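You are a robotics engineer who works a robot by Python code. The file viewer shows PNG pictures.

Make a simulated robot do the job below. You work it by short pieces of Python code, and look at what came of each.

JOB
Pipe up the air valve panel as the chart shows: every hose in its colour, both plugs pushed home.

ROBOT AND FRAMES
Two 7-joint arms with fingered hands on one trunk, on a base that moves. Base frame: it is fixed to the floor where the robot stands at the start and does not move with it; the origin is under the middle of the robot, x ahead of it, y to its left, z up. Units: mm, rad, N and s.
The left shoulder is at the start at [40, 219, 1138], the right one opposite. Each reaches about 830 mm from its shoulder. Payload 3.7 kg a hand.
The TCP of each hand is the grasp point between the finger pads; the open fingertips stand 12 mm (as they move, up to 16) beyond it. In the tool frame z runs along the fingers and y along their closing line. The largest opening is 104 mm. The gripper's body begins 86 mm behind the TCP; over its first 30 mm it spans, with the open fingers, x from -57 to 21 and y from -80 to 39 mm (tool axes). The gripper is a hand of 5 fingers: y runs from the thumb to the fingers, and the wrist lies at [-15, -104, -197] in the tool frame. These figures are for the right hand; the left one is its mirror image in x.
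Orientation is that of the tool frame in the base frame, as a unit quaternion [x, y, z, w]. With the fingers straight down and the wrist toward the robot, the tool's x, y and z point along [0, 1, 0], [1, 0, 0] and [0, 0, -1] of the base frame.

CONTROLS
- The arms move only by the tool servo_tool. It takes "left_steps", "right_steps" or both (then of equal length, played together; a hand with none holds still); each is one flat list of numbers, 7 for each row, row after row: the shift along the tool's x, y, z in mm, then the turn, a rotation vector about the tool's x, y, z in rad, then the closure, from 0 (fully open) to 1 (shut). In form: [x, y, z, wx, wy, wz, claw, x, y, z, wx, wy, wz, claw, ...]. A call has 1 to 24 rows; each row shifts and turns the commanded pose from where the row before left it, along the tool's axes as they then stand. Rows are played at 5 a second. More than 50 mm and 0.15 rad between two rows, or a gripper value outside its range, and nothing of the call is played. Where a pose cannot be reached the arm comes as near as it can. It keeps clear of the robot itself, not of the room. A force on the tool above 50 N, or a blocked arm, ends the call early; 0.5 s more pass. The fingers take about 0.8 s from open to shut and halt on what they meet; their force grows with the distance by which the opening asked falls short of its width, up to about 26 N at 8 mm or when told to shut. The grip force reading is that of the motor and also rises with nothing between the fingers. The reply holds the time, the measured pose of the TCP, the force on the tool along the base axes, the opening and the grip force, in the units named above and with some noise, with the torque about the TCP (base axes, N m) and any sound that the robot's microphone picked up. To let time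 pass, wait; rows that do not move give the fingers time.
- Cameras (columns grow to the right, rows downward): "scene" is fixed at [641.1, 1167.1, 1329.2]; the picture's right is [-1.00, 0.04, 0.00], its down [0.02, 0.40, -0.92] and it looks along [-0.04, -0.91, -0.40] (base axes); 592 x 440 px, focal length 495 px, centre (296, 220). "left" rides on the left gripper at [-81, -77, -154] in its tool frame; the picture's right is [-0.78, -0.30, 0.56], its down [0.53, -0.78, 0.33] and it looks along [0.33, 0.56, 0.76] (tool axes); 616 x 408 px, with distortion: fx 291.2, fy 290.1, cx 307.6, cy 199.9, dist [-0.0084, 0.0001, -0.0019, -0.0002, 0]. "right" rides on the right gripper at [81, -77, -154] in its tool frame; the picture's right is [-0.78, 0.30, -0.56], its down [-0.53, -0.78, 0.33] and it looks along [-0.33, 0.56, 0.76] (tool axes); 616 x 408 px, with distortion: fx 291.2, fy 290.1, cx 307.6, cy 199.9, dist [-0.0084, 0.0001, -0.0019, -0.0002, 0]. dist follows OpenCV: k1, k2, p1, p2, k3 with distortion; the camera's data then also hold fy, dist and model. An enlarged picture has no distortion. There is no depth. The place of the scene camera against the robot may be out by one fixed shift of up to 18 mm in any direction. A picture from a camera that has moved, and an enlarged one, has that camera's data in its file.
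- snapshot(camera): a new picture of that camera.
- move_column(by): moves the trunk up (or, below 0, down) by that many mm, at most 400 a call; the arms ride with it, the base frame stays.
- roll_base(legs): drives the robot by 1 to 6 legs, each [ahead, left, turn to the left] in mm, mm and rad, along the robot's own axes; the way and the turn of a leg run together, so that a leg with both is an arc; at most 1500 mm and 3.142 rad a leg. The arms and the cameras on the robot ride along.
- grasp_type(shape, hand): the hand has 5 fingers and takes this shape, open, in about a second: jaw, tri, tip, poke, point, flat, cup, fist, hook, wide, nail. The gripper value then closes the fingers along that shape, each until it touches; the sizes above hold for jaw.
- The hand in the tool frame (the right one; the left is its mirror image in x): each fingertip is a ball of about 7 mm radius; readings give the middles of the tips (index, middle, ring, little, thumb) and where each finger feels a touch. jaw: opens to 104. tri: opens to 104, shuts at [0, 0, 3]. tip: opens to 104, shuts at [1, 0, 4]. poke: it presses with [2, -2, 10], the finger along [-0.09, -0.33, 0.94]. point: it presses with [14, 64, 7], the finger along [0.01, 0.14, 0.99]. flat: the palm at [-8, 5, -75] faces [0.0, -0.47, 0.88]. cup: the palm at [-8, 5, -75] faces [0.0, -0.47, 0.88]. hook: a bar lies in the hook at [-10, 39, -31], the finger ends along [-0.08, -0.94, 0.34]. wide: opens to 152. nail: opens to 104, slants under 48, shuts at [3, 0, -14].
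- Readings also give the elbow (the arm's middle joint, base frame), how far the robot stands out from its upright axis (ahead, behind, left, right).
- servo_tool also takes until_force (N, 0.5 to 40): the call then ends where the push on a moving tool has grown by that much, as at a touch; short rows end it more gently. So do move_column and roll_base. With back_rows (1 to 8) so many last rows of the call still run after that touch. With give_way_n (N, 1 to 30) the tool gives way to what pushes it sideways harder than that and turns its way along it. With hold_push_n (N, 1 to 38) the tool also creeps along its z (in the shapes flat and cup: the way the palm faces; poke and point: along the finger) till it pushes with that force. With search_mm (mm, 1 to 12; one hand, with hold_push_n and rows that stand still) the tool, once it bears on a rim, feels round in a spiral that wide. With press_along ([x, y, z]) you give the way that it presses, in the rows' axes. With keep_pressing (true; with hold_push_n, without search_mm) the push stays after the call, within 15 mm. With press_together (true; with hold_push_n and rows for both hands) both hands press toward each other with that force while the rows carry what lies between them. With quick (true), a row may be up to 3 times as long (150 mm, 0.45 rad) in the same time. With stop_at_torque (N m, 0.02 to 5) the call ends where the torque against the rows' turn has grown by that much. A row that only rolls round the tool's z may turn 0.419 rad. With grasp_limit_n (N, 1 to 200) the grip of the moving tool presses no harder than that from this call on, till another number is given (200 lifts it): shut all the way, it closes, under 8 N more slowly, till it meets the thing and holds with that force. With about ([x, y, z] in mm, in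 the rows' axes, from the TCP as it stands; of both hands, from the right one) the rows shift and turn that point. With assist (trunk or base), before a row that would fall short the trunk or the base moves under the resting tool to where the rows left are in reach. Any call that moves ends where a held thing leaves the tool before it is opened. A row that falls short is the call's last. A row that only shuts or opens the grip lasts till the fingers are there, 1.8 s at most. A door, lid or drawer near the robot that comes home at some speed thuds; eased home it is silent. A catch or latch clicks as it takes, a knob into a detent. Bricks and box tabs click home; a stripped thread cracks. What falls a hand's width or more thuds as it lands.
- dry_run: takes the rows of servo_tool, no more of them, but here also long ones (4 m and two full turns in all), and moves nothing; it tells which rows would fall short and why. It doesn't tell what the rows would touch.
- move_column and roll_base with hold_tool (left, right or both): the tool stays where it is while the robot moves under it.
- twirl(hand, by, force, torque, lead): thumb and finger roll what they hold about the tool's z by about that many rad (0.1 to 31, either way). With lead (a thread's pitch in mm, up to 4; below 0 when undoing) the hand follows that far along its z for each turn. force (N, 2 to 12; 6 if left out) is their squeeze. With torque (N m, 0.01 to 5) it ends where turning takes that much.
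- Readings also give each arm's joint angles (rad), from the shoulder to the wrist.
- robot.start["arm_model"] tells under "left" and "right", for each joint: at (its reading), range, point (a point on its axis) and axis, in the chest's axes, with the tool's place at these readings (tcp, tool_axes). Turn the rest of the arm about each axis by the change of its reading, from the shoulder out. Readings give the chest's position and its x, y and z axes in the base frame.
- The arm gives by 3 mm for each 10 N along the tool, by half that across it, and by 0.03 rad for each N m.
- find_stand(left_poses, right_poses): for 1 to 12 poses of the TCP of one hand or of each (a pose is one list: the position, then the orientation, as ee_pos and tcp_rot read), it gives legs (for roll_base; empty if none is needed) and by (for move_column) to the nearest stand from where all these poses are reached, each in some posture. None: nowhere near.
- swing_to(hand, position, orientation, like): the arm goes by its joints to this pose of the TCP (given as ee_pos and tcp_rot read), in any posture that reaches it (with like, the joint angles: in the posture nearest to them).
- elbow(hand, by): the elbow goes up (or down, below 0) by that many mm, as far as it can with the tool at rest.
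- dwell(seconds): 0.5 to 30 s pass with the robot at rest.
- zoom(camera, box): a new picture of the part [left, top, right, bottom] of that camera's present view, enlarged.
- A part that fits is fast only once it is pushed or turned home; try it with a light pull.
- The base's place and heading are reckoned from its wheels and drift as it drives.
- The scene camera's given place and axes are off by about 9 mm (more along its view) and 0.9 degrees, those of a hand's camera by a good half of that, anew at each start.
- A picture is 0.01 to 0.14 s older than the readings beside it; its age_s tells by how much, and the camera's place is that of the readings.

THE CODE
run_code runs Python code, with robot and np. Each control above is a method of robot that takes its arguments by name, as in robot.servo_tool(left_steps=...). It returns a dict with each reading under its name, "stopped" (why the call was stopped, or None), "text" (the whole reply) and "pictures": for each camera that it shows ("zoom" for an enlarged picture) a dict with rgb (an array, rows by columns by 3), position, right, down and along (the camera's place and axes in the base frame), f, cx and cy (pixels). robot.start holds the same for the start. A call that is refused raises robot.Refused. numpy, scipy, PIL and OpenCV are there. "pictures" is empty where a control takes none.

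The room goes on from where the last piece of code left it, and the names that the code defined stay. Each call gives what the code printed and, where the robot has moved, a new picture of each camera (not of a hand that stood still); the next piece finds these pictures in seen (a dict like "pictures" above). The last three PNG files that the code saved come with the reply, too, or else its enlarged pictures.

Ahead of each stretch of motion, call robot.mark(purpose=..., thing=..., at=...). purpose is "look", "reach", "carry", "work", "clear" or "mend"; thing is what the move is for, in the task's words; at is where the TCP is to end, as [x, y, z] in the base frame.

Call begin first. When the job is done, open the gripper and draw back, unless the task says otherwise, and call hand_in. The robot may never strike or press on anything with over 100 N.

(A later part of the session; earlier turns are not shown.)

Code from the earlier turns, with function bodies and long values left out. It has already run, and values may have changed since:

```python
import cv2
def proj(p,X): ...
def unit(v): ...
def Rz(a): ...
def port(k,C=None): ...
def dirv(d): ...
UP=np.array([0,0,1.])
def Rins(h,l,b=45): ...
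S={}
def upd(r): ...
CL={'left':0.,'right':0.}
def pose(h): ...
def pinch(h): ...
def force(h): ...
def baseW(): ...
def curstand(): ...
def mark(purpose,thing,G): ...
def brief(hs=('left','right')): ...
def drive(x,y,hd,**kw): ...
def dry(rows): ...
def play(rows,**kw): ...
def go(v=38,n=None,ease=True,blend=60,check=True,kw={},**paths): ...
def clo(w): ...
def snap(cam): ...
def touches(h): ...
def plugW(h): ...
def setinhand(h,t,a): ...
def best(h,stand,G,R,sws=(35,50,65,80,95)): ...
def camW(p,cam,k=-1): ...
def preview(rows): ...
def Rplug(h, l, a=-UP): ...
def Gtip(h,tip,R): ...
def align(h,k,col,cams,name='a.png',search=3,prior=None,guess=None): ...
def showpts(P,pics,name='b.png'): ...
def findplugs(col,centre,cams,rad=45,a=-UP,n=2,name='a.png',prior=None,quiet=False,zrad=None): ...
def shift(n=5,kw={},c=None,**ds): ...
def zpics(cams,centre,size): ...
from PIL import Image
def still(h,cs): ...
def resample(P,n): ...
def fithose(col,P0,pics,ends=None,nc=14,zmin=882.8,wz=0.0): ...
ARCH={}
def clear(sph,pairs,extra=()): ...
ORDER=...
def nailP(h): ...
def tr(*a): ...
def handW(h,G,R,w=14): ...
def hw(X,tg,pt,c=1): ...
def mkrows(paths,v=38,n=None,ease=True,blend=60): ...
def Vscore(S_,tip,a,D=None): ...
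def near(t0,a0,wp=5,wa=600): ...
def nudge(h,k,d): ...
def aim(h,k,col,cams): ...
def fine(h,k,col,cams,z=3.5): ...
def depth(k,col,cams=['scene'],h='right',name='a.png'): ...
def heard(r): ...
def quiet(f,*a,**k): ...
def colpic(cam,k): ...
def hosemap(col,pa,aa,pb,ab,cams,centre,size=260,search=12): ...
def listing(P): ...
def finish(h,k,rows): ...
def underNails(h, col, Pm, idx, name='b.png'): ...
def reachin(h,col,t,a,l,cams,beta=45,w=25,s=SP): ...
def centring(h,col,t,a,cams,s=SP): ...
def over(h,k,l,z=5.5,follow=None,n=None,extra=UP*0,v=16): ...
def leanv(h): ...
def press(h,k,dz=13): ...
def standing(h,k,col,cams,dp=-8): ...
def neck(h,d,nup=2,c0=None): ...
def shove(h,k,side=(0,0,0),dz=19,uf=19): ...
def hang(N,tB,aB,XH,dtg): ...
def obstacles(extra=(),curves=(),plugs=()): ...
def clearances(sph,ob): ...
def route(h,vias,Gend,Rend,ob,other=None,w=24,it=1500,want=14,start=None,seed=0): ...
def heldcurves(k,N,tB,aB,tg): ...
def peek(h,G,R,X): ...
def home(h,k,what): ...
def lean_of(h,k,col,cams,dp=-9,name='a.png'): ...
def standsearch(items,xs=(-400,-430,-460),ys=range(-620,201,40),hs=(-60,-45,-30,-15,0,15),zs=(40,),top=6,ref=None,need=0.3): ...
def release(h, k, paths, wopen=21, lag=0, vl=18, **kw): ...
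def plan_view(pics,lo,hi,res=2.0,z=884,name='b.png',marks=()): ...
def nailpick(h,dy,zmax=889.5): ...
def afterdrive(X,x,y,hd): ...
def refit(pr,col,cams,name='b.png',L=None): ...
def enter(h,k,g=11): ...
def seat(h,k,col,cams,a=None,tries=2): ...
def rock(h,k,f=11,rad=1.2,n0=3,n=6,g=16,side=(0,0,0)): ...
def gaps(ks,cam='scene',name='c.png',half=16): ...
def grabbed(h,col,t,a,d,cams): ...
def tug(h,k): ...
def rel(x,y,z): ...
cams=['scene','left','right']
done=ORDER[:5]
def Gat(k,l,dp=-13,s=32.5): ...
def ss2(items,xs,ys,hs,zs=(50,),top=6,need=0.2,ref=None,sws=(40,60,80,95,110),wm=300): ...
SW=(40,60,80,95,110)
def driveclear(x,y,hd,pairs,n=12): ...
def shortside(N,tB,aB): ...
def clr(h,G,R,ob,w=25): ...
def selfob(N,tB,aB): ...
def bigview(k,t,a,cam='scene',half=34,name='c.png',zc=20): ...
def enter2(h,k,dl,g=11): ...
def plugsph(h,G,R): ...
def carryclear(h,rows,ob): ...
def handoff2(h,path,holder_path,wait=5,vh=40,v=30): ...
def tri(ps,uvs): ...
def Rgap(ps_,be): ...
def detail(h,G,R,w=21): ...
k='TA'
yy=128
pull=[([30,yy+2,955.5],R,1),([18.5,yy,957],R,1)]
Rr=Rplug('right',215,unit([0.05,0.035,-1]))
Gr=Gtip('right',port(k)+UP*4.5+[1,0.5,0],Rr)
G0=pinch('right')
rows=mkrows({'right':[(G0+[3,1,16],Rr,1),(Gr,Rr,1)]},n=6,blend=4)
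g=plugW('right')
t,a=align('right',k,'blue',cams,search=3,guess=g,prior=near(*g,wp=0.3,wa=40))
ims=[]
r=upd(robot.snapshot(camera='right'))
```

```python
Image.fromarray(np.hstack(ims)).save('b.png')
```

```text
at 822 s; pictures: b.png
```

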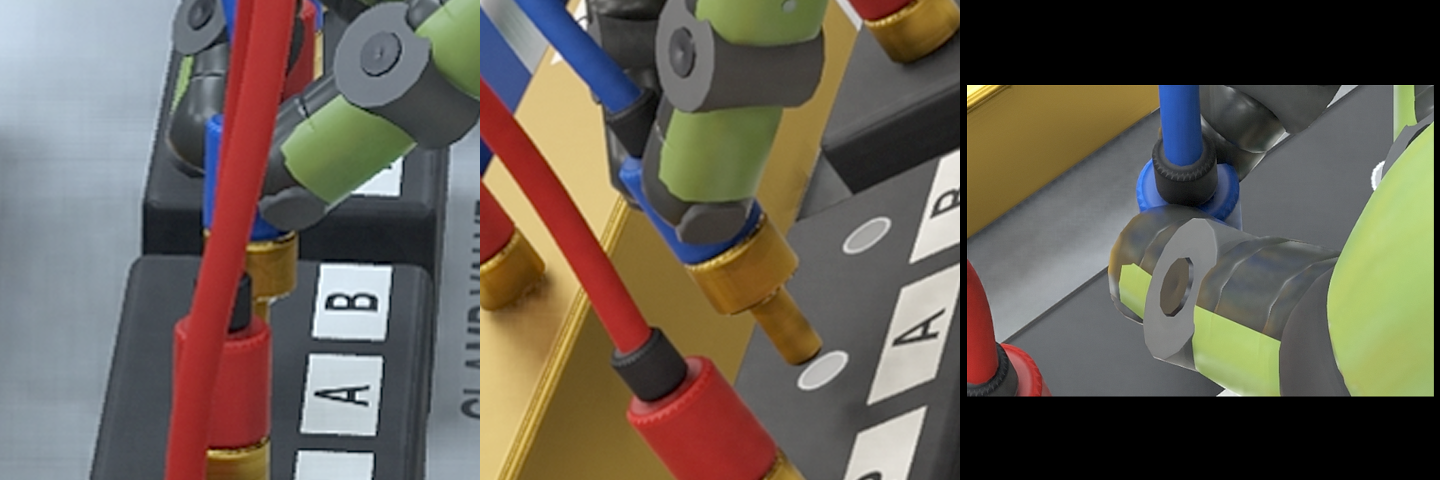

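```python
t=port(k)+[-1.5,4.2,5.2]; a=unit([0.01,0.04,-1]); setinhand('right',t,a)
R=pose('right')[1]; d=port(k)+UP*2.2-t; rows=np.zeros((8,7)); rows[0,:3]=R.T@(d*[1,1,.3]); rows[1,:3]=R.T@(d*[0,0,.7]); rows[3:,:3]=R.T@(-UP*1.8); rows[:,6]=1
mark('work','push blue plug into TA',port(k)+UP*20); r=play({'right':rows},until_force=3); print(r['stopped']); brief(['right']); print(touches('right'),(plugW('right')[0]-port(k)).round(1))
def three(k,z=20,half=36,cs=None,name='b.png'):
    ims=[]
    for c in cs or cams:
        X=port(k)+UP*z; p=zpics([c],X,half*1.6)[0]; u=proj(p,X); s=p['f']/np.linalg.norm(X-p['position'])*half; M=np.array([[240/s,0,240-u[0]*240/s],[0,240/s,240-u[1]*240/s]])
        im=cv2.warpAffine(p['rgb'],M,(480,480),flags=cv2.INTER_CUBIC); im=(255*(im/255.)**0.7).astype(np.uint8)
        for x in proj(p,port(k)+UP*np.arange(0,56,5)[:,None])@M[:,:2].T+M[:,2]: cv2.circle(im,(int(round(x[0])),int(round(x[1]))),1,(0,255,255),-1)
        ims.append(im)
    Image.fromarray(np.hstack(ims)).save(name)
three(k)
```

```text
right in hand: tip [-21.5  -2.3  29.8] a [-0.66 -0.05  0.75] beta 41.6 s 34.0 axis off [ 1.1 -0.7  0.9]
stopped in row 8 (right hand): the force on the tool changed by as much as was asked; the commanded pose now lies on the row's line, as far along as the tool got
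STOPPED: stopped in row 8 (right hand): the force on the tool changed by as much as was asked; the commanded pose now lies on the row's line, as far along as the tool got
right joints allow a turn about the tool's z of: [1.396, -6.283] | stopped in row 8 (right hand): the force on the tool changed by as much as was asked; the commanded pose now lies on the row's line, as far along as the tool got
right G [ -0.2 132.7 959.1] F [0.2 0.4 0.7] w 8.9 gf 13.9 elb [-316. -127. 1050.] q [ 1.09  0.32 -1.33  1.84  0.2  -1.51  2.29]
['right_fingertips: [[0.4, 9.0, 2.9], [-7.9, -1.6, -58.4], [-26.5, -3.4, -65.3], [-36.9, -5.0, -69.3], [0.4, -10.3, 2.7]]', 'right_touch: [[0.7, 6.8, 3.1], -, -, -, [1.7, -7.3, 2.4]]'] [ 0.7  0.3 -5.9]
at 824 s; pictures: scene, right, b.png
```

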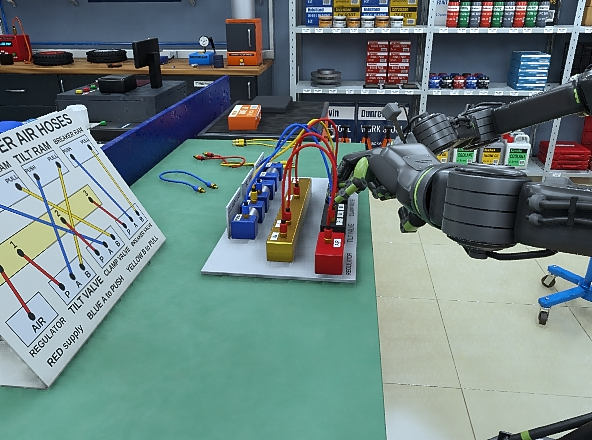

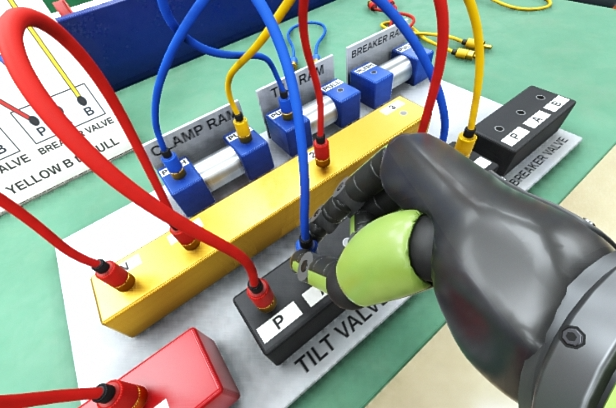

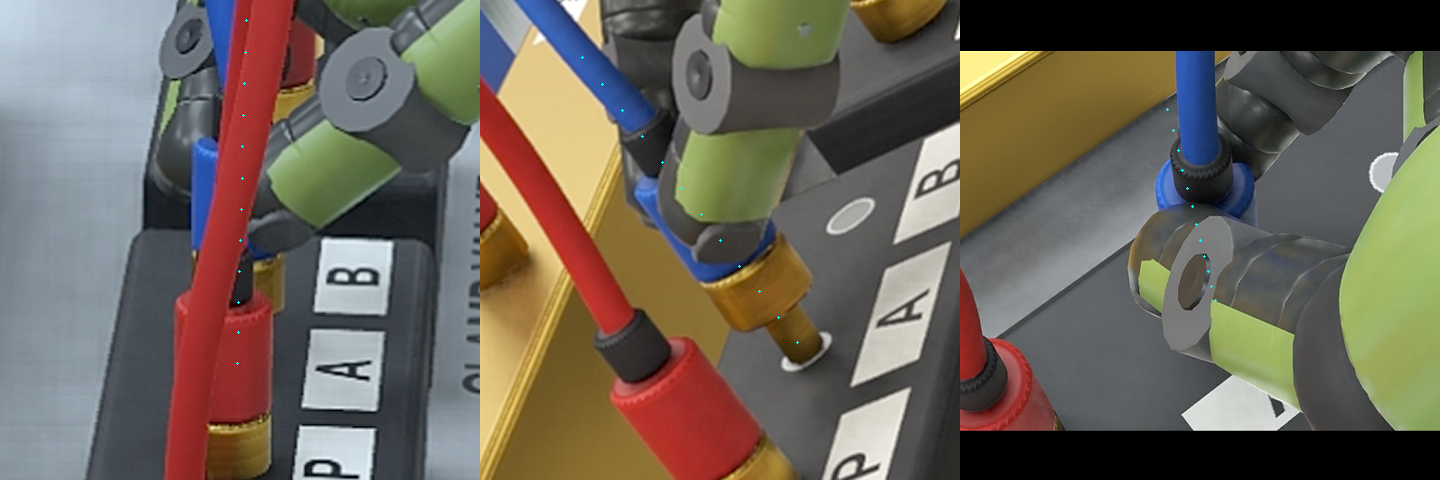

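```python
sn=rock('right',k,f=12.5,g=16,side=(0,1.2,0),n0=4,n=6,rad=1.0); print(sn,touches('right')); three(k)
```

```text
rock None [ 0.3 -1.2 14.7] [ 0.7 -0.9  8.5] ['heard: snap'] w 9.0 gf 15.8 right_touch: [[2.6, 5.6, 2.5], -, -, -, [2.0, -7.3, 1.8]]
True ['right_fingertips: [[2.3, 8.4, 3.0], [-7.9, -1.6, -58.4], [-26.5, -3.4, -65.3], [-36.9, -5.0, -69.3], [0.9, -10.2, 1.7]]', 'right_touch: [[2.6, 5.6, 2.5], -, -, -, [2.0, -7.3, 1.8]]']
at 827 s; pictures: scene, right, b.png
```

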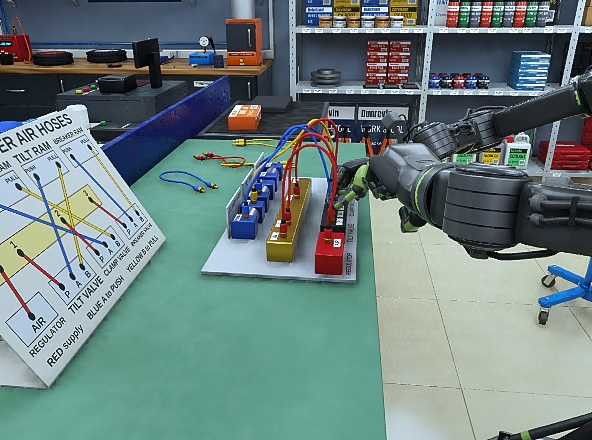

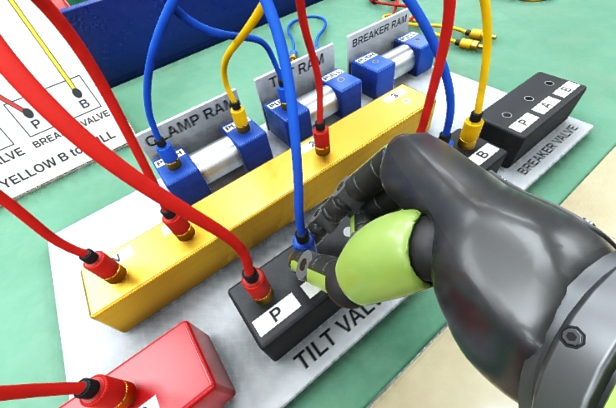

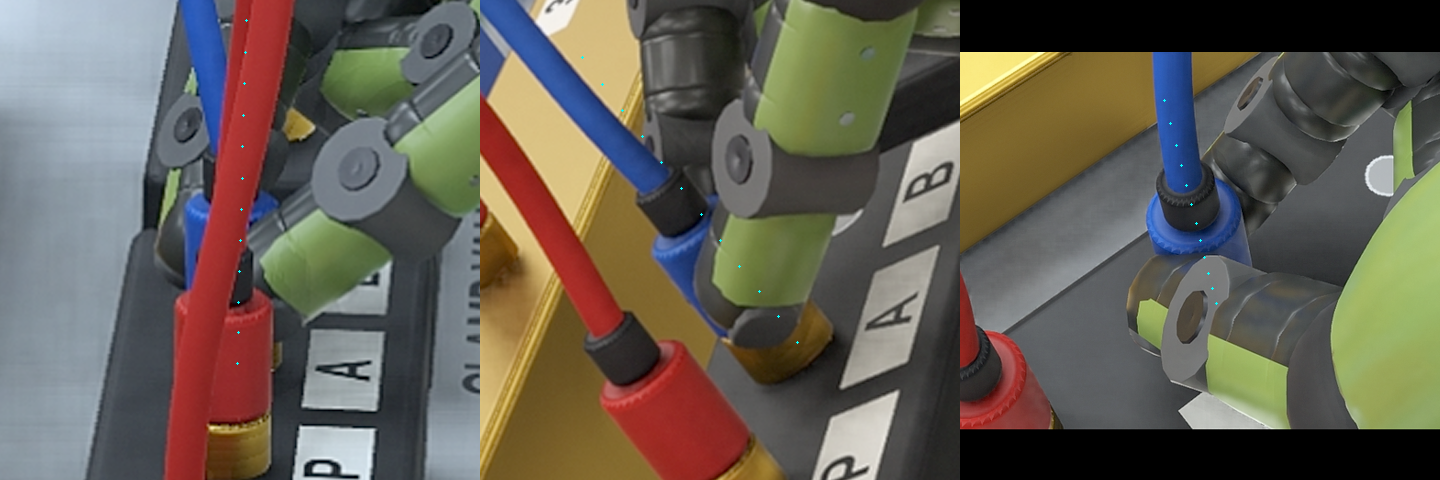

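```python
mark('work','light pull on blue plug in TA',port(k)+UP*18); f=tug('right',k)
print('depth',depth(k,'blue',cams)); three(k,10,24)
Image.fromarray(zpics(['scene'],[80,120,1020],220)[0]['rgb']).save('c.png')
```

```text
pull [-1.7 -1.5 16.5] [ 0.4 -1.2 -3.5] []
left no ports
right ports 7 offset [-0.51 -0.54] spread [0.4  0.64]
[] tip-port [  0.58   0.07 -14.71] a [-0.03  0.03 -1.  ] scores [82, 171, 137]
depth -14.708141320385039
at 828 s; pictures: scene, a.png, b.png, c.png
```

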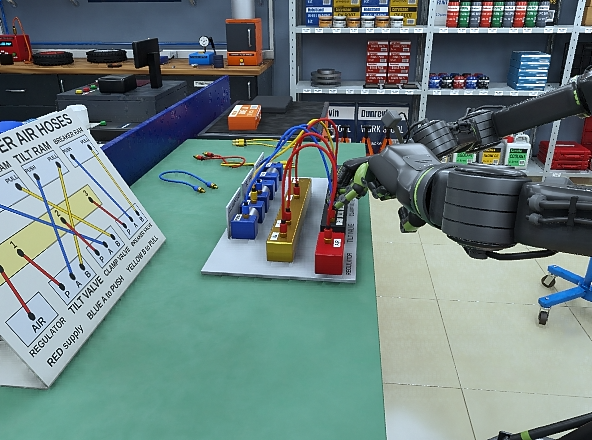

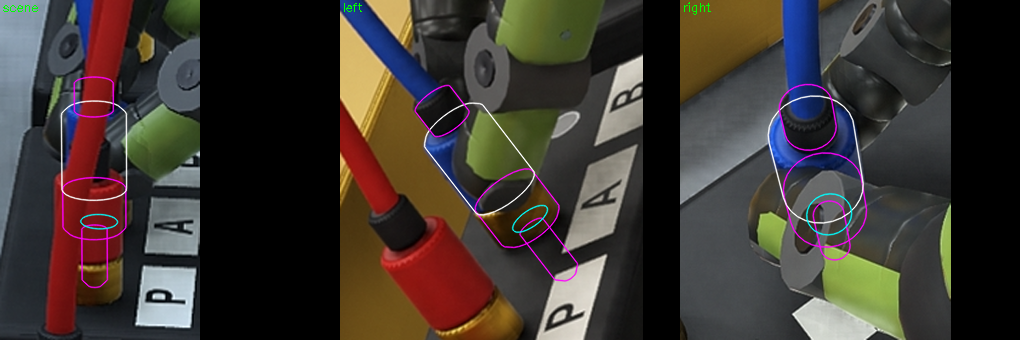

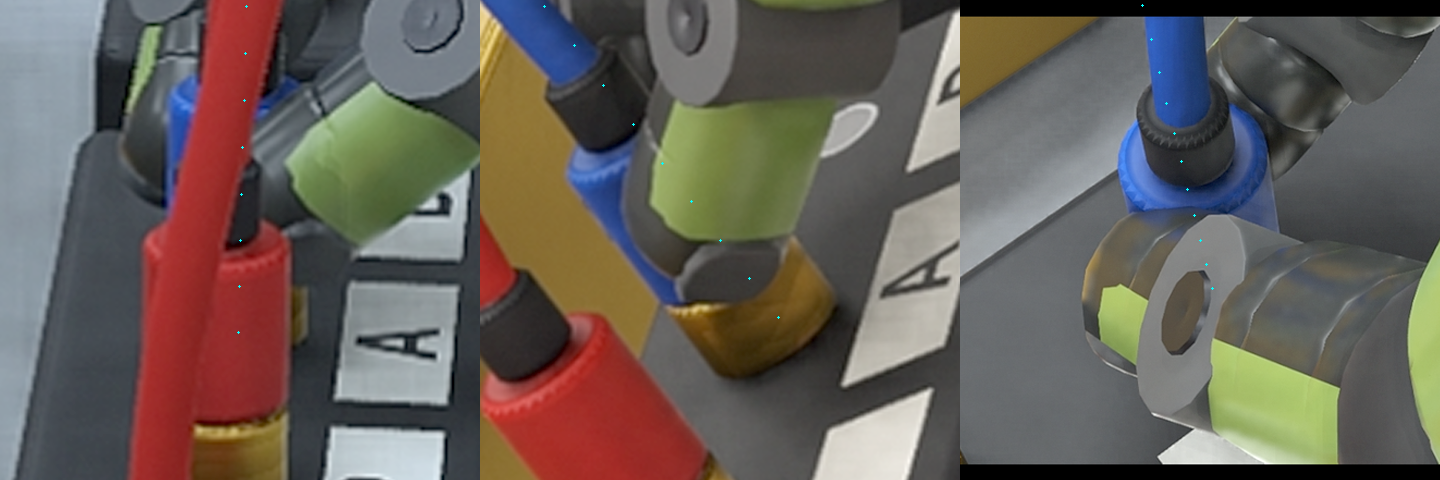

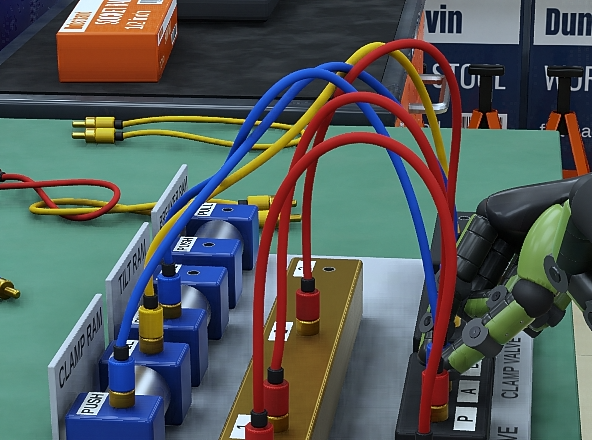

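```python
for l in (195,200,205,210): print(l,clear(handW('right',*Gat('TB',l),20),done,['TA']))
it=[('right',)+Gat('TB',204),('right',)+Gat('Tpull',275),('left',)+hw([150,-45,1180],10,22)[:2],('right',np.array([30,70,1150.]),Rins('right',215))]
o=ss2(it,(-430,-460,-490),range(0,241,30),(-30,-22,-15,-7),top=8,need=0.1,wm=2000,ref=(-420,-400,-35))
Hy=np.array([185,-563,884.])
it=[('left',)+hw(Hy+UP*8,145,0)[:2],('left',)+hw([290,-535,1150],70,15)[:2]]
o=ss2(it,(-380,-410,-440),range(-700,-299,50),(-50,-40,-30,-20),top=8,need=0.1,wm=1000,ref=(-450,100,-20))
```

```text
195 {'plug': (9, 'TA'), 'hose': (17, 'CP'), 'panel': 14}
200 {'plug': (7, 'CP'), 'hose': (14, 'CP'), 'panel': 14}
205 {'plug': (5, 'CP'), 'hose': (12, 'CP'), 'panel': 14}
210 {'plug': (4, 'CP'), 'hose': (11, 'CP'), 'panel': 14}
   (251, -490, 30, -15, 50, [(0.12, 80), (0.45, 80), (0.81, 60), (0.29, 95)])
   (260, -490, 60, -15, 50, [(0.13, 80), (0.49, 80), (0.78, 60), (0.31, 95)])
   (307, -460, 60, -22, 50, [(0.11, 80), (0.4, 80), (0.86, 60), (0.29, 95)])
   (317, -460, 90, -22, 50, [(0.12, 80), (0.43, 80), (0.88, 60), (0.32, 95)])
   (360, -430, 90, -30, 50, [(0.1, 40), (0.3, 80), (0.95, 80), (0.28, 110)])
   (431, -460, 210, -15, 50, [(0.14, 80), (0.56, 40), (0.44, 95), (0.43, 95)])
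   (435, -430, 150, -7, 50, [(0.15, 110), (1.02, 60), (0.5, 95), (0.17, 95)])
   (440, -430, 210, -22, 50, [(0.14, 80), (0.58, 80), (0.75, 80), (0.42, 95)])
   (200, -440, -400, -30, 50, [(0.38, 110), (0.88, 95)])
   (220, -440, -500, -20, 50, [(0.41, 110), (0.89, 80)])
   (230, -440, -350, -40, 50, [(0.35, 110), (0.83, 95)])
   (240, -440, -450, -20, 50, [(0.34, 95), (0.87, 95)])
   (246, -410, -450, -20, 50, [(0.38, 110), (0.92, 95)])
   (260, -440, -550, -20, 50, [(0.42, 110), (0.92, 80)])
   (260, -440, -450, -30, 50, [(0.37, 110), (0.84, 95)])
   (260, -440, -300, -50, 50, [(0.32, 110), (0.77, 95)])
at 828 s; pictures: none, as the robot has not moved
```

```python
it=[('right',)+Gat('TB',203),('right',)+Gat('Tpull',268),('left',)+hw([150,-45,1180],10,22)[:2],('right',np.array([30,70,1150.]),Rins('right',215))]
o=ss2(it,(-480,-500,-520,-540),range(0,241,30),(-22,-15,-7,0),zs=(10,50),top=8,need=0.15,wm=4000,ref=(-420,-400,-35))
b=baseW(); W_=lambda x,y,z: np.array([b[0],b[1],0])+Rz(np.radians(b[2]))@np.array([x,y,z],float)
GP=W_(385,-225,1060); G0=pinch('right')
LT=hw(W_(400,290,1175),80+b[2],15,clo(17))
rows=release('right',k,{'right':[(G0+dirv(205)*45+UP*25,None,clo(24)),(G0+dirv(200)*130+UP*70,Rins('right',222),clo(28)),(GP,Rins('right',272+b[2]),clo(30))],'left':[LT]},lag=3,vl=26,v=40)
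```

```text
(-151, -480, 90, -22, 50, [(0.17, 80), (0.41, 80), (0.87, 60), (0.37, 95)])
   (-93, -500, 60, -15, 50, [(0.15, 80), (0.53, 80), (0.75, 60), (0.33, 95)])
   (-74, -500, 120, -15, 50, [(0.16, 80), (0.6, 80), (0.6, 80), (0.38, 95)])
   (-64, -500, 90, -15, 50, [(0.15, 80), (0.57, 80), (0.69, 80), (0.35, 95)])
   (53, -480, 180, -15, 50, [(0.15, 80), (0.7, 80), (0.47, 80), (0.42, 95)])
17 every row is in reach {'right': [('plug', ((1, 'TA'), 0)), ('hose', ((11, 'TA'), 2)), ('panel', (10, 0))], 'left': [('plug', ((220, 'AIR'), 0)), ('hose', ((178, 'AIR'), 9)), ('panel', (181, 0))], 'hands': (234, 0)}
at 828 s; pictures: scene
```

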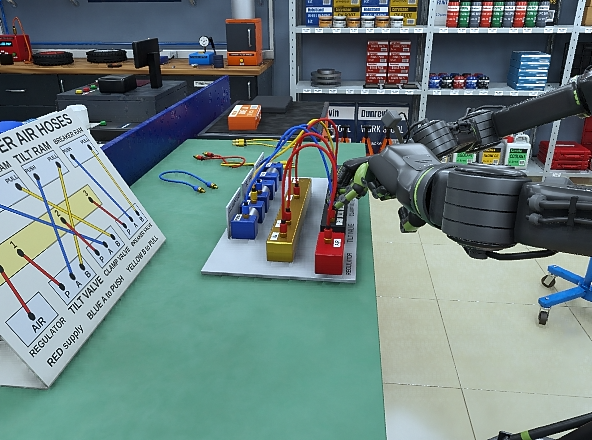

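```python
three(k,20,36,cs=['left'])
```

```text
at 828 s; pictures: b.png
```

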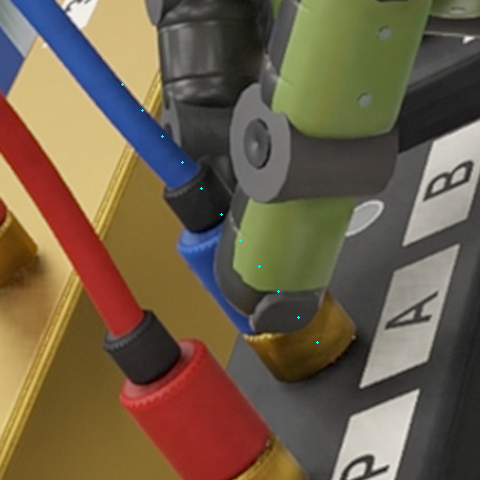

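```python
pre=still('right',[1,1])['right']; pre[0,:3]=pose('right')[1].T@(-UP*3.4)
rows={'right':np.r_[pre,rows['right']],'left':np.r_[still('left',[CL['left']]*2)['left'],rows['left']]}
mark('clear','blue hose TA-Tpush',GP); r=finish('right',k,rows); print(r['stopped'])
done=ORDER[:6]; gaps(['TA','TP','CP','CA','CB'],'right')
P0=np.array([port('TA')+UP*33,[8,136,1020],[40,140,1085],[85,150,1100],[125,145,1055],[150,110,1020],[165,65,1005],port('Tpush')+UP*33])
pics=zpics(cams,[85,110,1030],260); A_=fithose('blue',resample(P0,34)[0],pics,(P0[0],P0[-1]),nc=11); showpts(A_,pics); listing(A_)
```

```text
left joints allow a turn about the tool's z of: [3.665, -2.443] | right joints allow a turn about the tool's z of: [2.269, 0.0]
right G [-230.6  -70.9 1057.6] F [-0.5  0.8 -0.3] w 30.1 gf 0.1 elb [-648. -280. 1200.] q [ 1.01  1.66 -1.03  2.28  1.81 -0.56  0.76]
left G [ -76.4  419.  1158.2] F [0.2 0.  0. ] w 16.5 gf 0.1 elb [-309.  736. 1177.] q [ 1.09  1.42 -0.46  2.33  1.37 -1.37  0.69]
None
length 331
0:(1,135,964)312 1:(3,132,974)312 2:(6,130,983)313 3:(8,127,992)313 4:(10,125,1002)313 5:(13,122,1011)312 6:(15,120,1021)311 7:(17,117,1030)316 8:(21,114,1039)334 9:(26,113,1048)358 10:(34,114,1054)13 11:(42,116,1058)20 12:(51,120,1060)22 13:(60,124,1062)23 14:(70,128,1064)22 15:(79,131,1065)17 16:(89,134,1065)5 17:(98,133,1063)344 18:(106,129,1059)323 19:(112,122,1054)310 20:(117,116,1048)304 21:(122,109,1042)301 22:(126,101,1037)301 23:(130,94,1032)304 24:(136,87,1027)307 25:(141,79,1023)308 26:(147,72,1019)308 27:(152,66,1014)308 28:(157,59,1008)307 29:(162,53,1001)305 30:(165,48,993)302 31:(167,44,984)296 32:(168,41,974)280 33:(168,39,965)264
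at 834 s; pictures: scene, right, left, c.png, b.png
```

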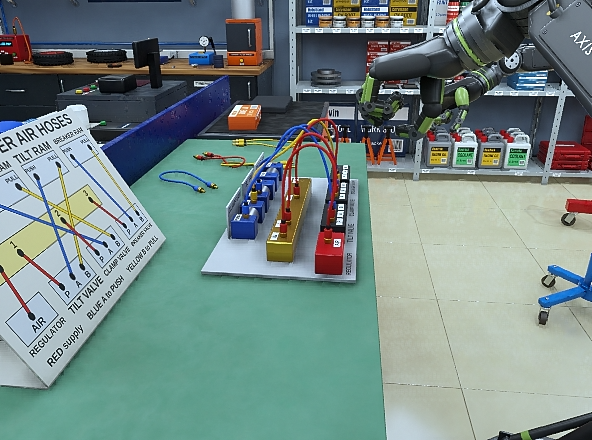

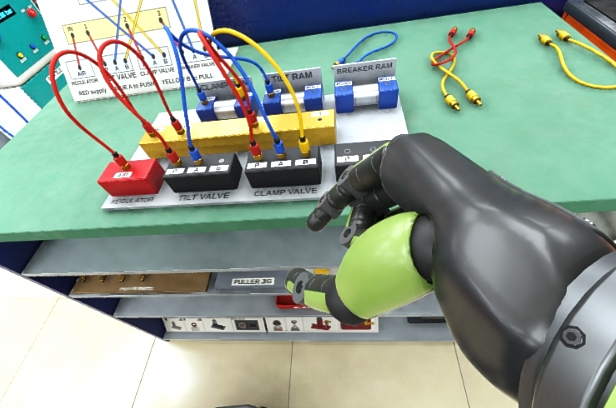

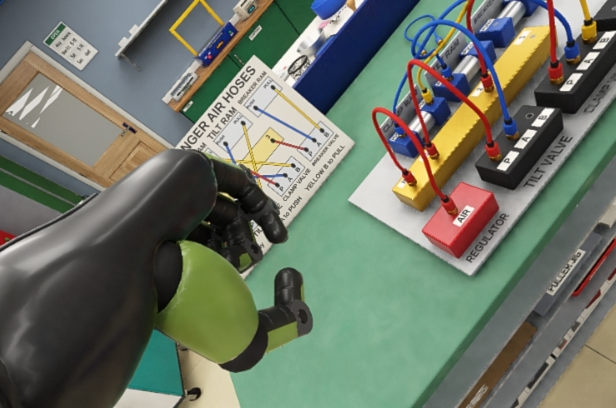

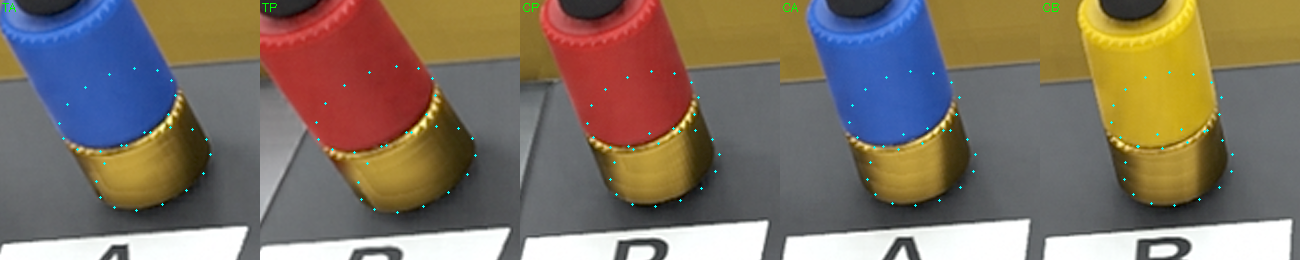

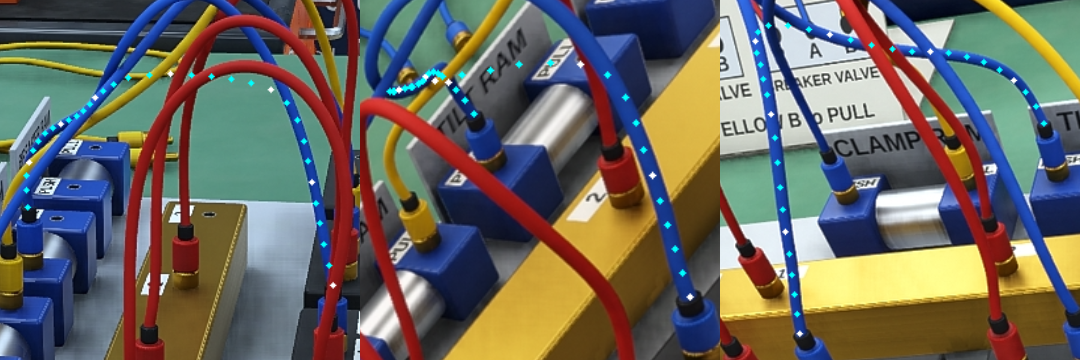

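```python
P0=np.array([port('TA')+UP*33,[10,125,1002],[25,113,1050],[50,110,1088],[80,118,1098],[108,128,1075],[125,112,1042],[145,75,1020],[162,53,1001],port('Tpush')+UP*33])
A_=fithose('blue',resample(P0,34)[0],pics,(P0[0],P0[-1]),nc=11); showpts(A_,pics); print(A_[A_[:,2].argmax()]); ARCH['TA','Tpush']=A_ if A_[:,2].max()>1085 else resample(P0,34)[0]
tgt=(-440,-410,-30); o=driveclear(*tgt,done); print(o)
if o['left'][1][1][0]>25:
    mark('reach','yellow hose TB-Tpull',hw(Hy+UP*8,145,0)[0]); r=drive(*tgt); print(r['stopped']); brief()
```

```text
length 355
[  64.11  118.08 1087.23]
{'left': [('plug', (179, 'CA')), ('hose', (72, 'CP')), ('panel', 234), array([  55., -361., 1158.])], 'right': [('plug', (214, 'CB')), ('hose', (218, 'CB')), ('panel', 171), array([-218., -796., 1058.])]}
base [-422.84 -408.8   -30.21]
None
left G [  74.6 -360.  1158.8] F [0.4 0.4 0.1] w 16.5 gf 0.1 elb [ -69.    3. 1180.] q [ 1.09  1.42 -0.46  2.33  1.37 -1.38  0.69]
right G [-203.4 -794.3 1058. ] F [-0.8  0.9  1.5] w 30.1 gf 0.0 elb [-664. -888. 1202.] q [ 1.01  1.66 -1.03  2.28  1.81 -0.56  0.76]
at 838 s; pictures: scene, right, left, b.png
```

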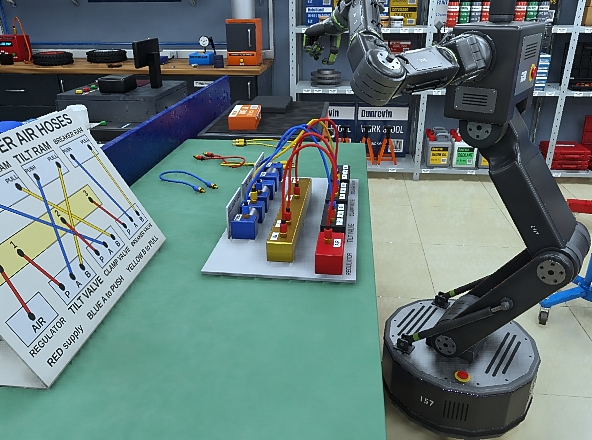

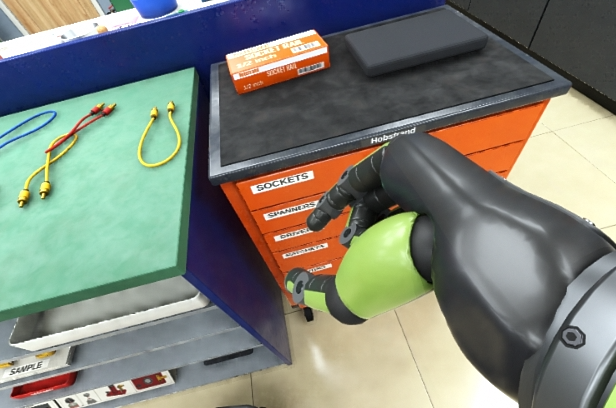

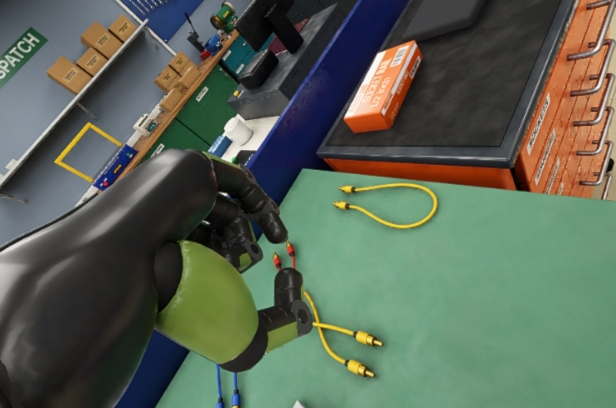

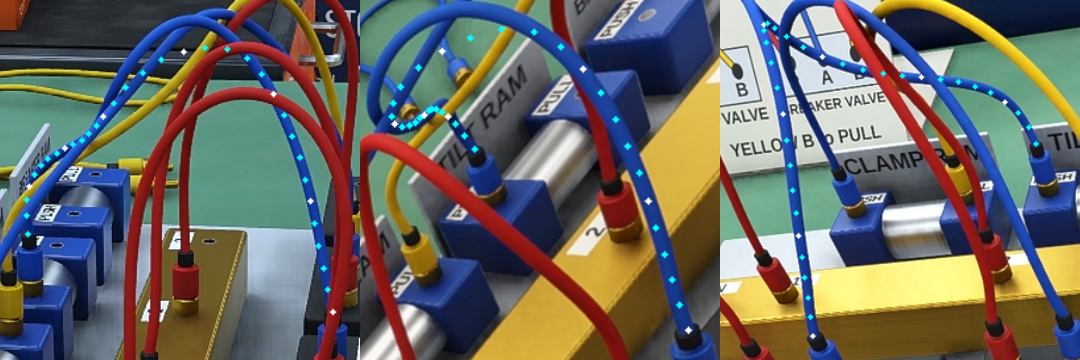

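```python
A_=ARCH['TA','Tpush'].copy(); A_[:,2]+=13*np.exp(-((np.arange(34)-16)/3.5)**2); ARCH['TA','Tpush']=A_
pl=camW(snap('left'),'left'); pr_=camW(snap('right'),'right')
print('cart corner near',tri([pl,pr_],[(515,166),(210,180)]).round(),'far',tri([pl,pr_],[(318,153),(213,65)]).round(),'bench corner far',tri([pl,pr_],[(303,169),(196,68)]).round(),'box',tri([pl,pr_],[(345,118),(226,55)]).round())
print('plugs',tri([pl,pr_],[(346,189),(171,106)]).round(),tri([pl,pr_],[(341,205),(154,112)]).round())
pv=plan_view(zpics(['right'],[260,-540,884],300),(120,-610),(410,-470),res=2.5,name='b.png')
```

```text
cart corner near [  83. -649.  877.] far [ 527. -655.  880.] bench corner far [ 555. -604.  874.] box [ 420. -711.  940.]
plugs [ 357. -558.  887.] [ 346. -520.  889.]
at 838 s; pictures: b.png
```

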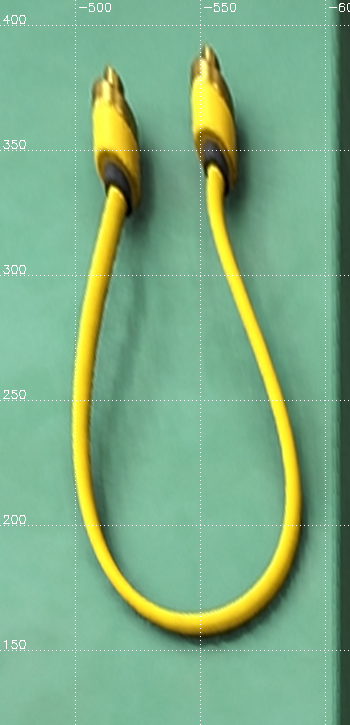

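```python
P=hosemap('yellow',(352,-557),5,(343,-519),12,['right','left'],[260,-545,885],size=300); Py3=P.copy()
Pk=resample(P,331)[0]; T_=np.gradient(Pk,axis=0); Lh=resample(P,34)[1]
for i in range(115,160,5): print(i,'s %.0f'%(Lh*i/330),Pk[i].round(1),'%.0f'%(np.degrees(np.arctan2(T_[i,1],T_[i,0]))%360))
```

```text
tip [ 376.8 -557.4  888.7] a [1.   0.05 0.01] G [ 345.8 -558.8  888.2] az 3 scores [344, 404]
tip [ 368.8 -519.1  888.5] a [1.   0.04 0.01] G [ 337.8 -520.2  888.1] az 2 scores [342, 406]
length 381
0:(331,-560,888)185 1:(319,-561,889)188 2:(308,-563,890)193 3:(297,-566,890)196 4:(286,-569,890)199 5:(275,-573,890)200 6:(264,-577,889)199 7:(253,-581,888)197 8:(242,-584,886)194 9:(231,-586,885)189 10:(220,-588,884)183 11:(208,-588,884)176 12:(197,-586,883)167 13:(186,-582,883)156 14:(176,-576,883)142 15:(168,-568,883)126 16:(163,-558,883)107 17:(161,-547,883)88 18:(163,-535,883)69 19:(169,-525,883)52 20:(178,-517,883)37 21:(188,-512,883)25 22:(198,-508,884)15 23:(210,-506,885)7 24:(221,-505,886)360 25:(233,-506,888)354 26:(244,-508,889)349 27:(255,-510,890)347 28:(266,-513,891)346 29:(277,-516,892)347 30:(289,-518,892)349 31:(300,-520,891)353 32:(311,-521,890)357 33:(323,-521,888)0
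115 s 132 [ 202.5 -587.   883.3] 172
120 s 138 [ 196.8 -586.   883.1] 167
125 s 144 [ 191.3 -584.4  883. ] 162
130 s 150 [ 185.9 -582.3  882.9] 156
135 s 156 [ 180.7 -579.7  882.8] 150
140 s 161 [ 175.9 -576.5  882.7] 143
145 s 167 [ 171.6 -572.8  882.7] 135
150 s 173 [ 167.8 -568.4  882.7] 126
155 s 179 [ 164.8 -563.4  882.7] 116
at 838 s; pictures: a.png, c.png, b.png
```

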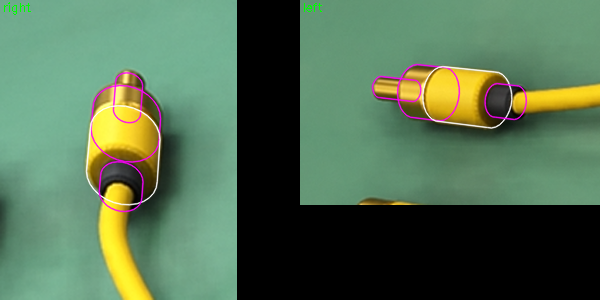

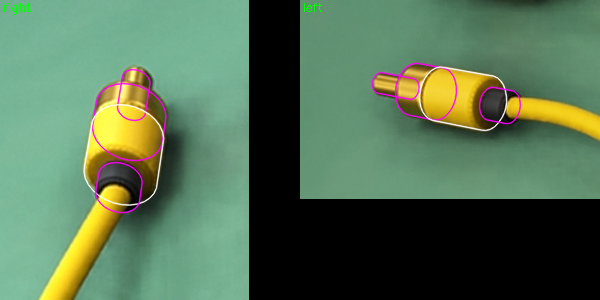

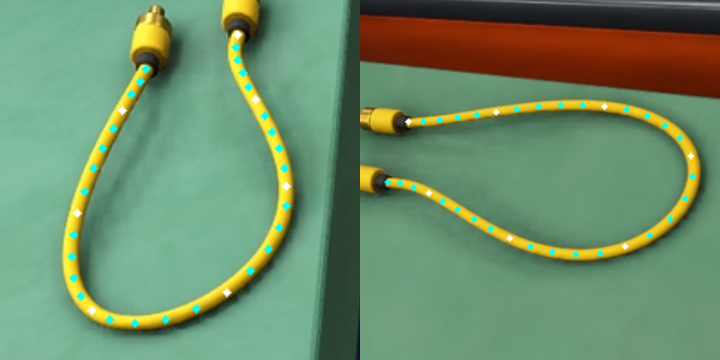

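```python
H=Pk[126].copy(); H[2]=884; tg=152
path=[hw(H+[-10,30,130],tg-22,0,clo(17)),hw(H+UP*24,tg,0,clo(17))]
rows=mkrows({'left':path},v=42)
tgt=(-490,80,-19); b=baseW()
def before(X): return np.array([b[0],b[1],0])+Rz(np.radians(b[2]-tgt[2]))@(np.array(X,float)-[tgt[0],tgt[1],0])
XC=before([152,-55,1245]); tgc=10+b[2]-tgt[2]; print(XC,tgc)
lift=[hw([255,-562,1000],125,3),hw([315,-545,1070],95,10),hw([318,-542,1160],62,15),hw((XC+[318,-542,1235])/2+UP*5,28,20),hw(XC,tgc,22)]
full=mkrows({'left':path+[hw(H+UP*6,tg,0)]+lift},v=45)
print(len(rows['left']),best('left',curstand(),*hw(H+UP*8,tg,0)[:2],SW),dry(rows),'|',dry(full))
if dry(full).startswith('every'):
    mark('reach','yellow hose TB-Tpull',hw(H+UP*6,tg,0)[0]); r=play(rows); print(r['stopped']); brief(['left'])
    o=underNails('left','yellow',Py3,13)
```

```text
[ 180.66 -666.06 1245.  ] -1.2122541556649367
17 (0.33, 110) every row is in reach | every row is in reach
None
left joints allow a turn about the tool's z of: [3.316, 0.0]
left G [ 186.8 -582.   890.6] F [-0.7 -1.   0.2] w 16.5 gf 0.1 elb [ -14. -410. 1133.] q [ 1.4   0.01 -1.55  0.62  0.94 -1.83  2.19]
nail [ 189.5 -583.4  908.1] offsets (along, across, width) [(-16, 8.4, 7.6), (-8, 4.7, 7.0), (0, 2.2, 6.5), (8, 1.1, 6.0)]
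at 842 s; pictures: scene, left, b.png
```

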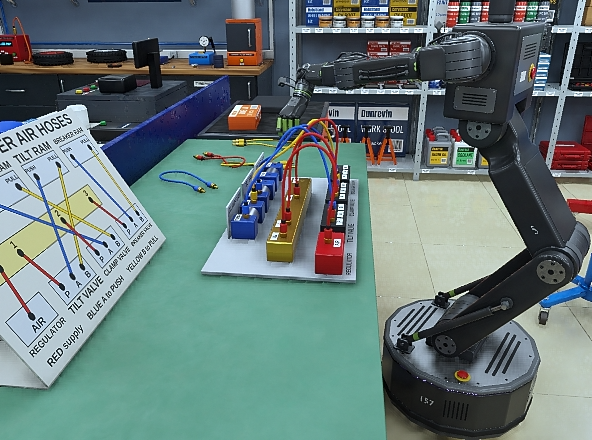

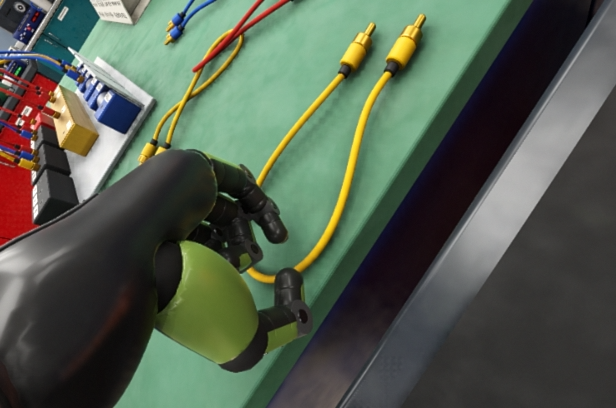

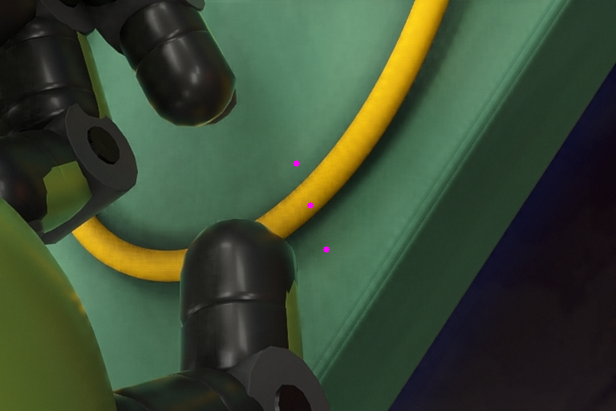

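```python
ok=nailpick('left',3.0)
if ok:
    mark('carry','yellow hose TB-Tpull',hw(XC,tgc,22)[0])
    r=shift(3,left=UP*26); print(r['stopped']); brief(['left']); print(touches('left'))
p=zpics(['left'],nailP('left'),70)[0]; p2=zpics(['right'],nailP('left'),90)[0]; Image.fromarray(np.vstack([p['rgb'],cv2.resize(p2['rgb'],p['rgb'].shape[1::-1])])).save('b.png')
```

```text
down True [ 191.4 -580.8  886.8] [ 0.3  0.4 -0.5] left_touch: [[-6.3, 12.1, -6.5], -, -, -, -]
left joints allow a turn about the tool's z of: [3.142, 0.0]
left G [ 188.8 -580.4  870.7] F [-0.6  0.6  2.9] w 0.0 gf 5.1 elb [ -20. -415. 1124.] q [ 1.36 -0.   -1.55  0.57  0.92 -1.79  2.18]
['left_fingertips: [[-4.5, 5.6, -13.7], [8.2, -2.7, -57.1], [24.7, -5.8, -62.7], [37.0, -6.3, -68.8], [-3.4, -11.2, -14.1]]', 'left_touch: [[-6.9, 8.1, -6.0], -, -, -, -]']
None
left joints allow a turn about the tool's z of: [3.316, -0.175]
left G [ 188.2 -578.   894.3] F [ 0.7 -0.1  0.3] w 0.0 gf 4.7 elb [ -13. -406. 1136.] q [ 1.4   0.03 -1.53  0.65  0.93 -1.85  2.19]
['left_fingertips: [[-4.5, 5.6, -13.7], [8.2, -2.7, -57.1], [25.1, -5.0, -64.3], [37.0, -6.3, -68.8], [-3.4, -11.2, -14.1]]']
at 848 s; pictures: scene, left, b.png
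```

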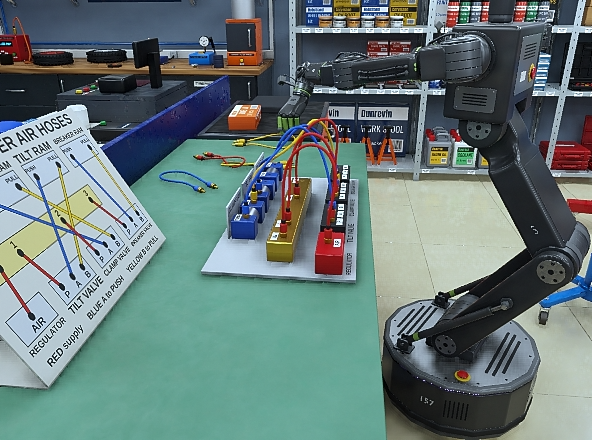

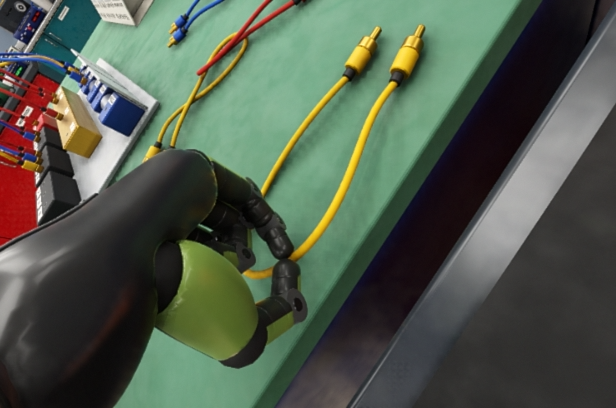

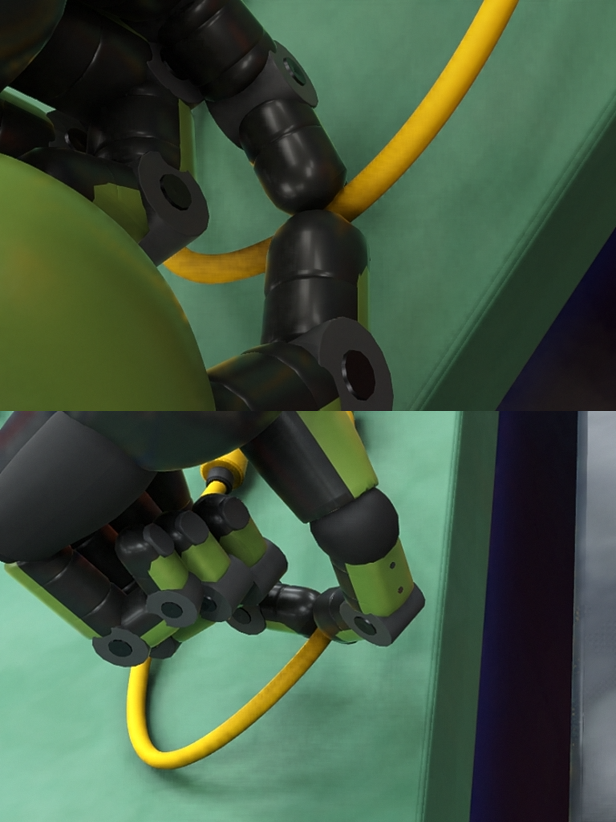

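```python
r=go(left=[hw([255,-562,1000],130,3),hw([313,-546,1068],108,10),hw([318,-542,1175],84,15)],v=30,ease=3.5); print(r['stopped'])
if not r['stopped']:
    r=go(left=[hw([262,-595,1238],45,20),hw(XC,tgc,22)],v=28,ease=4.5); print(r['stopped'])
N=nailP('left'); print(N)
o=findplugs('yellow',N-UP*180,['scene','left','right'],rad=70,zrad=65)
```

```text
left joints allow a turn about the tool's z of: [1.396, -0.873]
left G [ 321.2 -540.9 1159.8] F [ 0.4 -0.1 -1.1] w 0.0 gf 5.3 elb [  29. -257. 1255.] q [ 1.8   0.52 -1.51  1.12  0.9  -1.32  1.04]
None
left joints allow a turn about the tool's z of: [0.175, -2.269]
left G [ 185.9 -672.1 1227.9] F [ 1.  -0.2 -0.2] w 0.0 gf 5.0 elb [  31. -302. 1242.] q [ 1.72  0.37 -1.05  0.81  1.86 -1.22 -0.61]
None
[ 183.1  -665.42 1244.09]
G [ 142.6 -668.2 1091.4] tip [ 135.5 -668.5 1061.2] a [-0.23 -0.01 -0.97] scores [458, 96, 569] coarse 4.70
G [ 201.1 -687.6 1032.6] tip [ 199.4 -690.3 1001.8] a [-0.05 -0.09 -0.99] scores [321, 8, 431] coarse 3.79
at 858 s; pictures: scene, left, a.png
```

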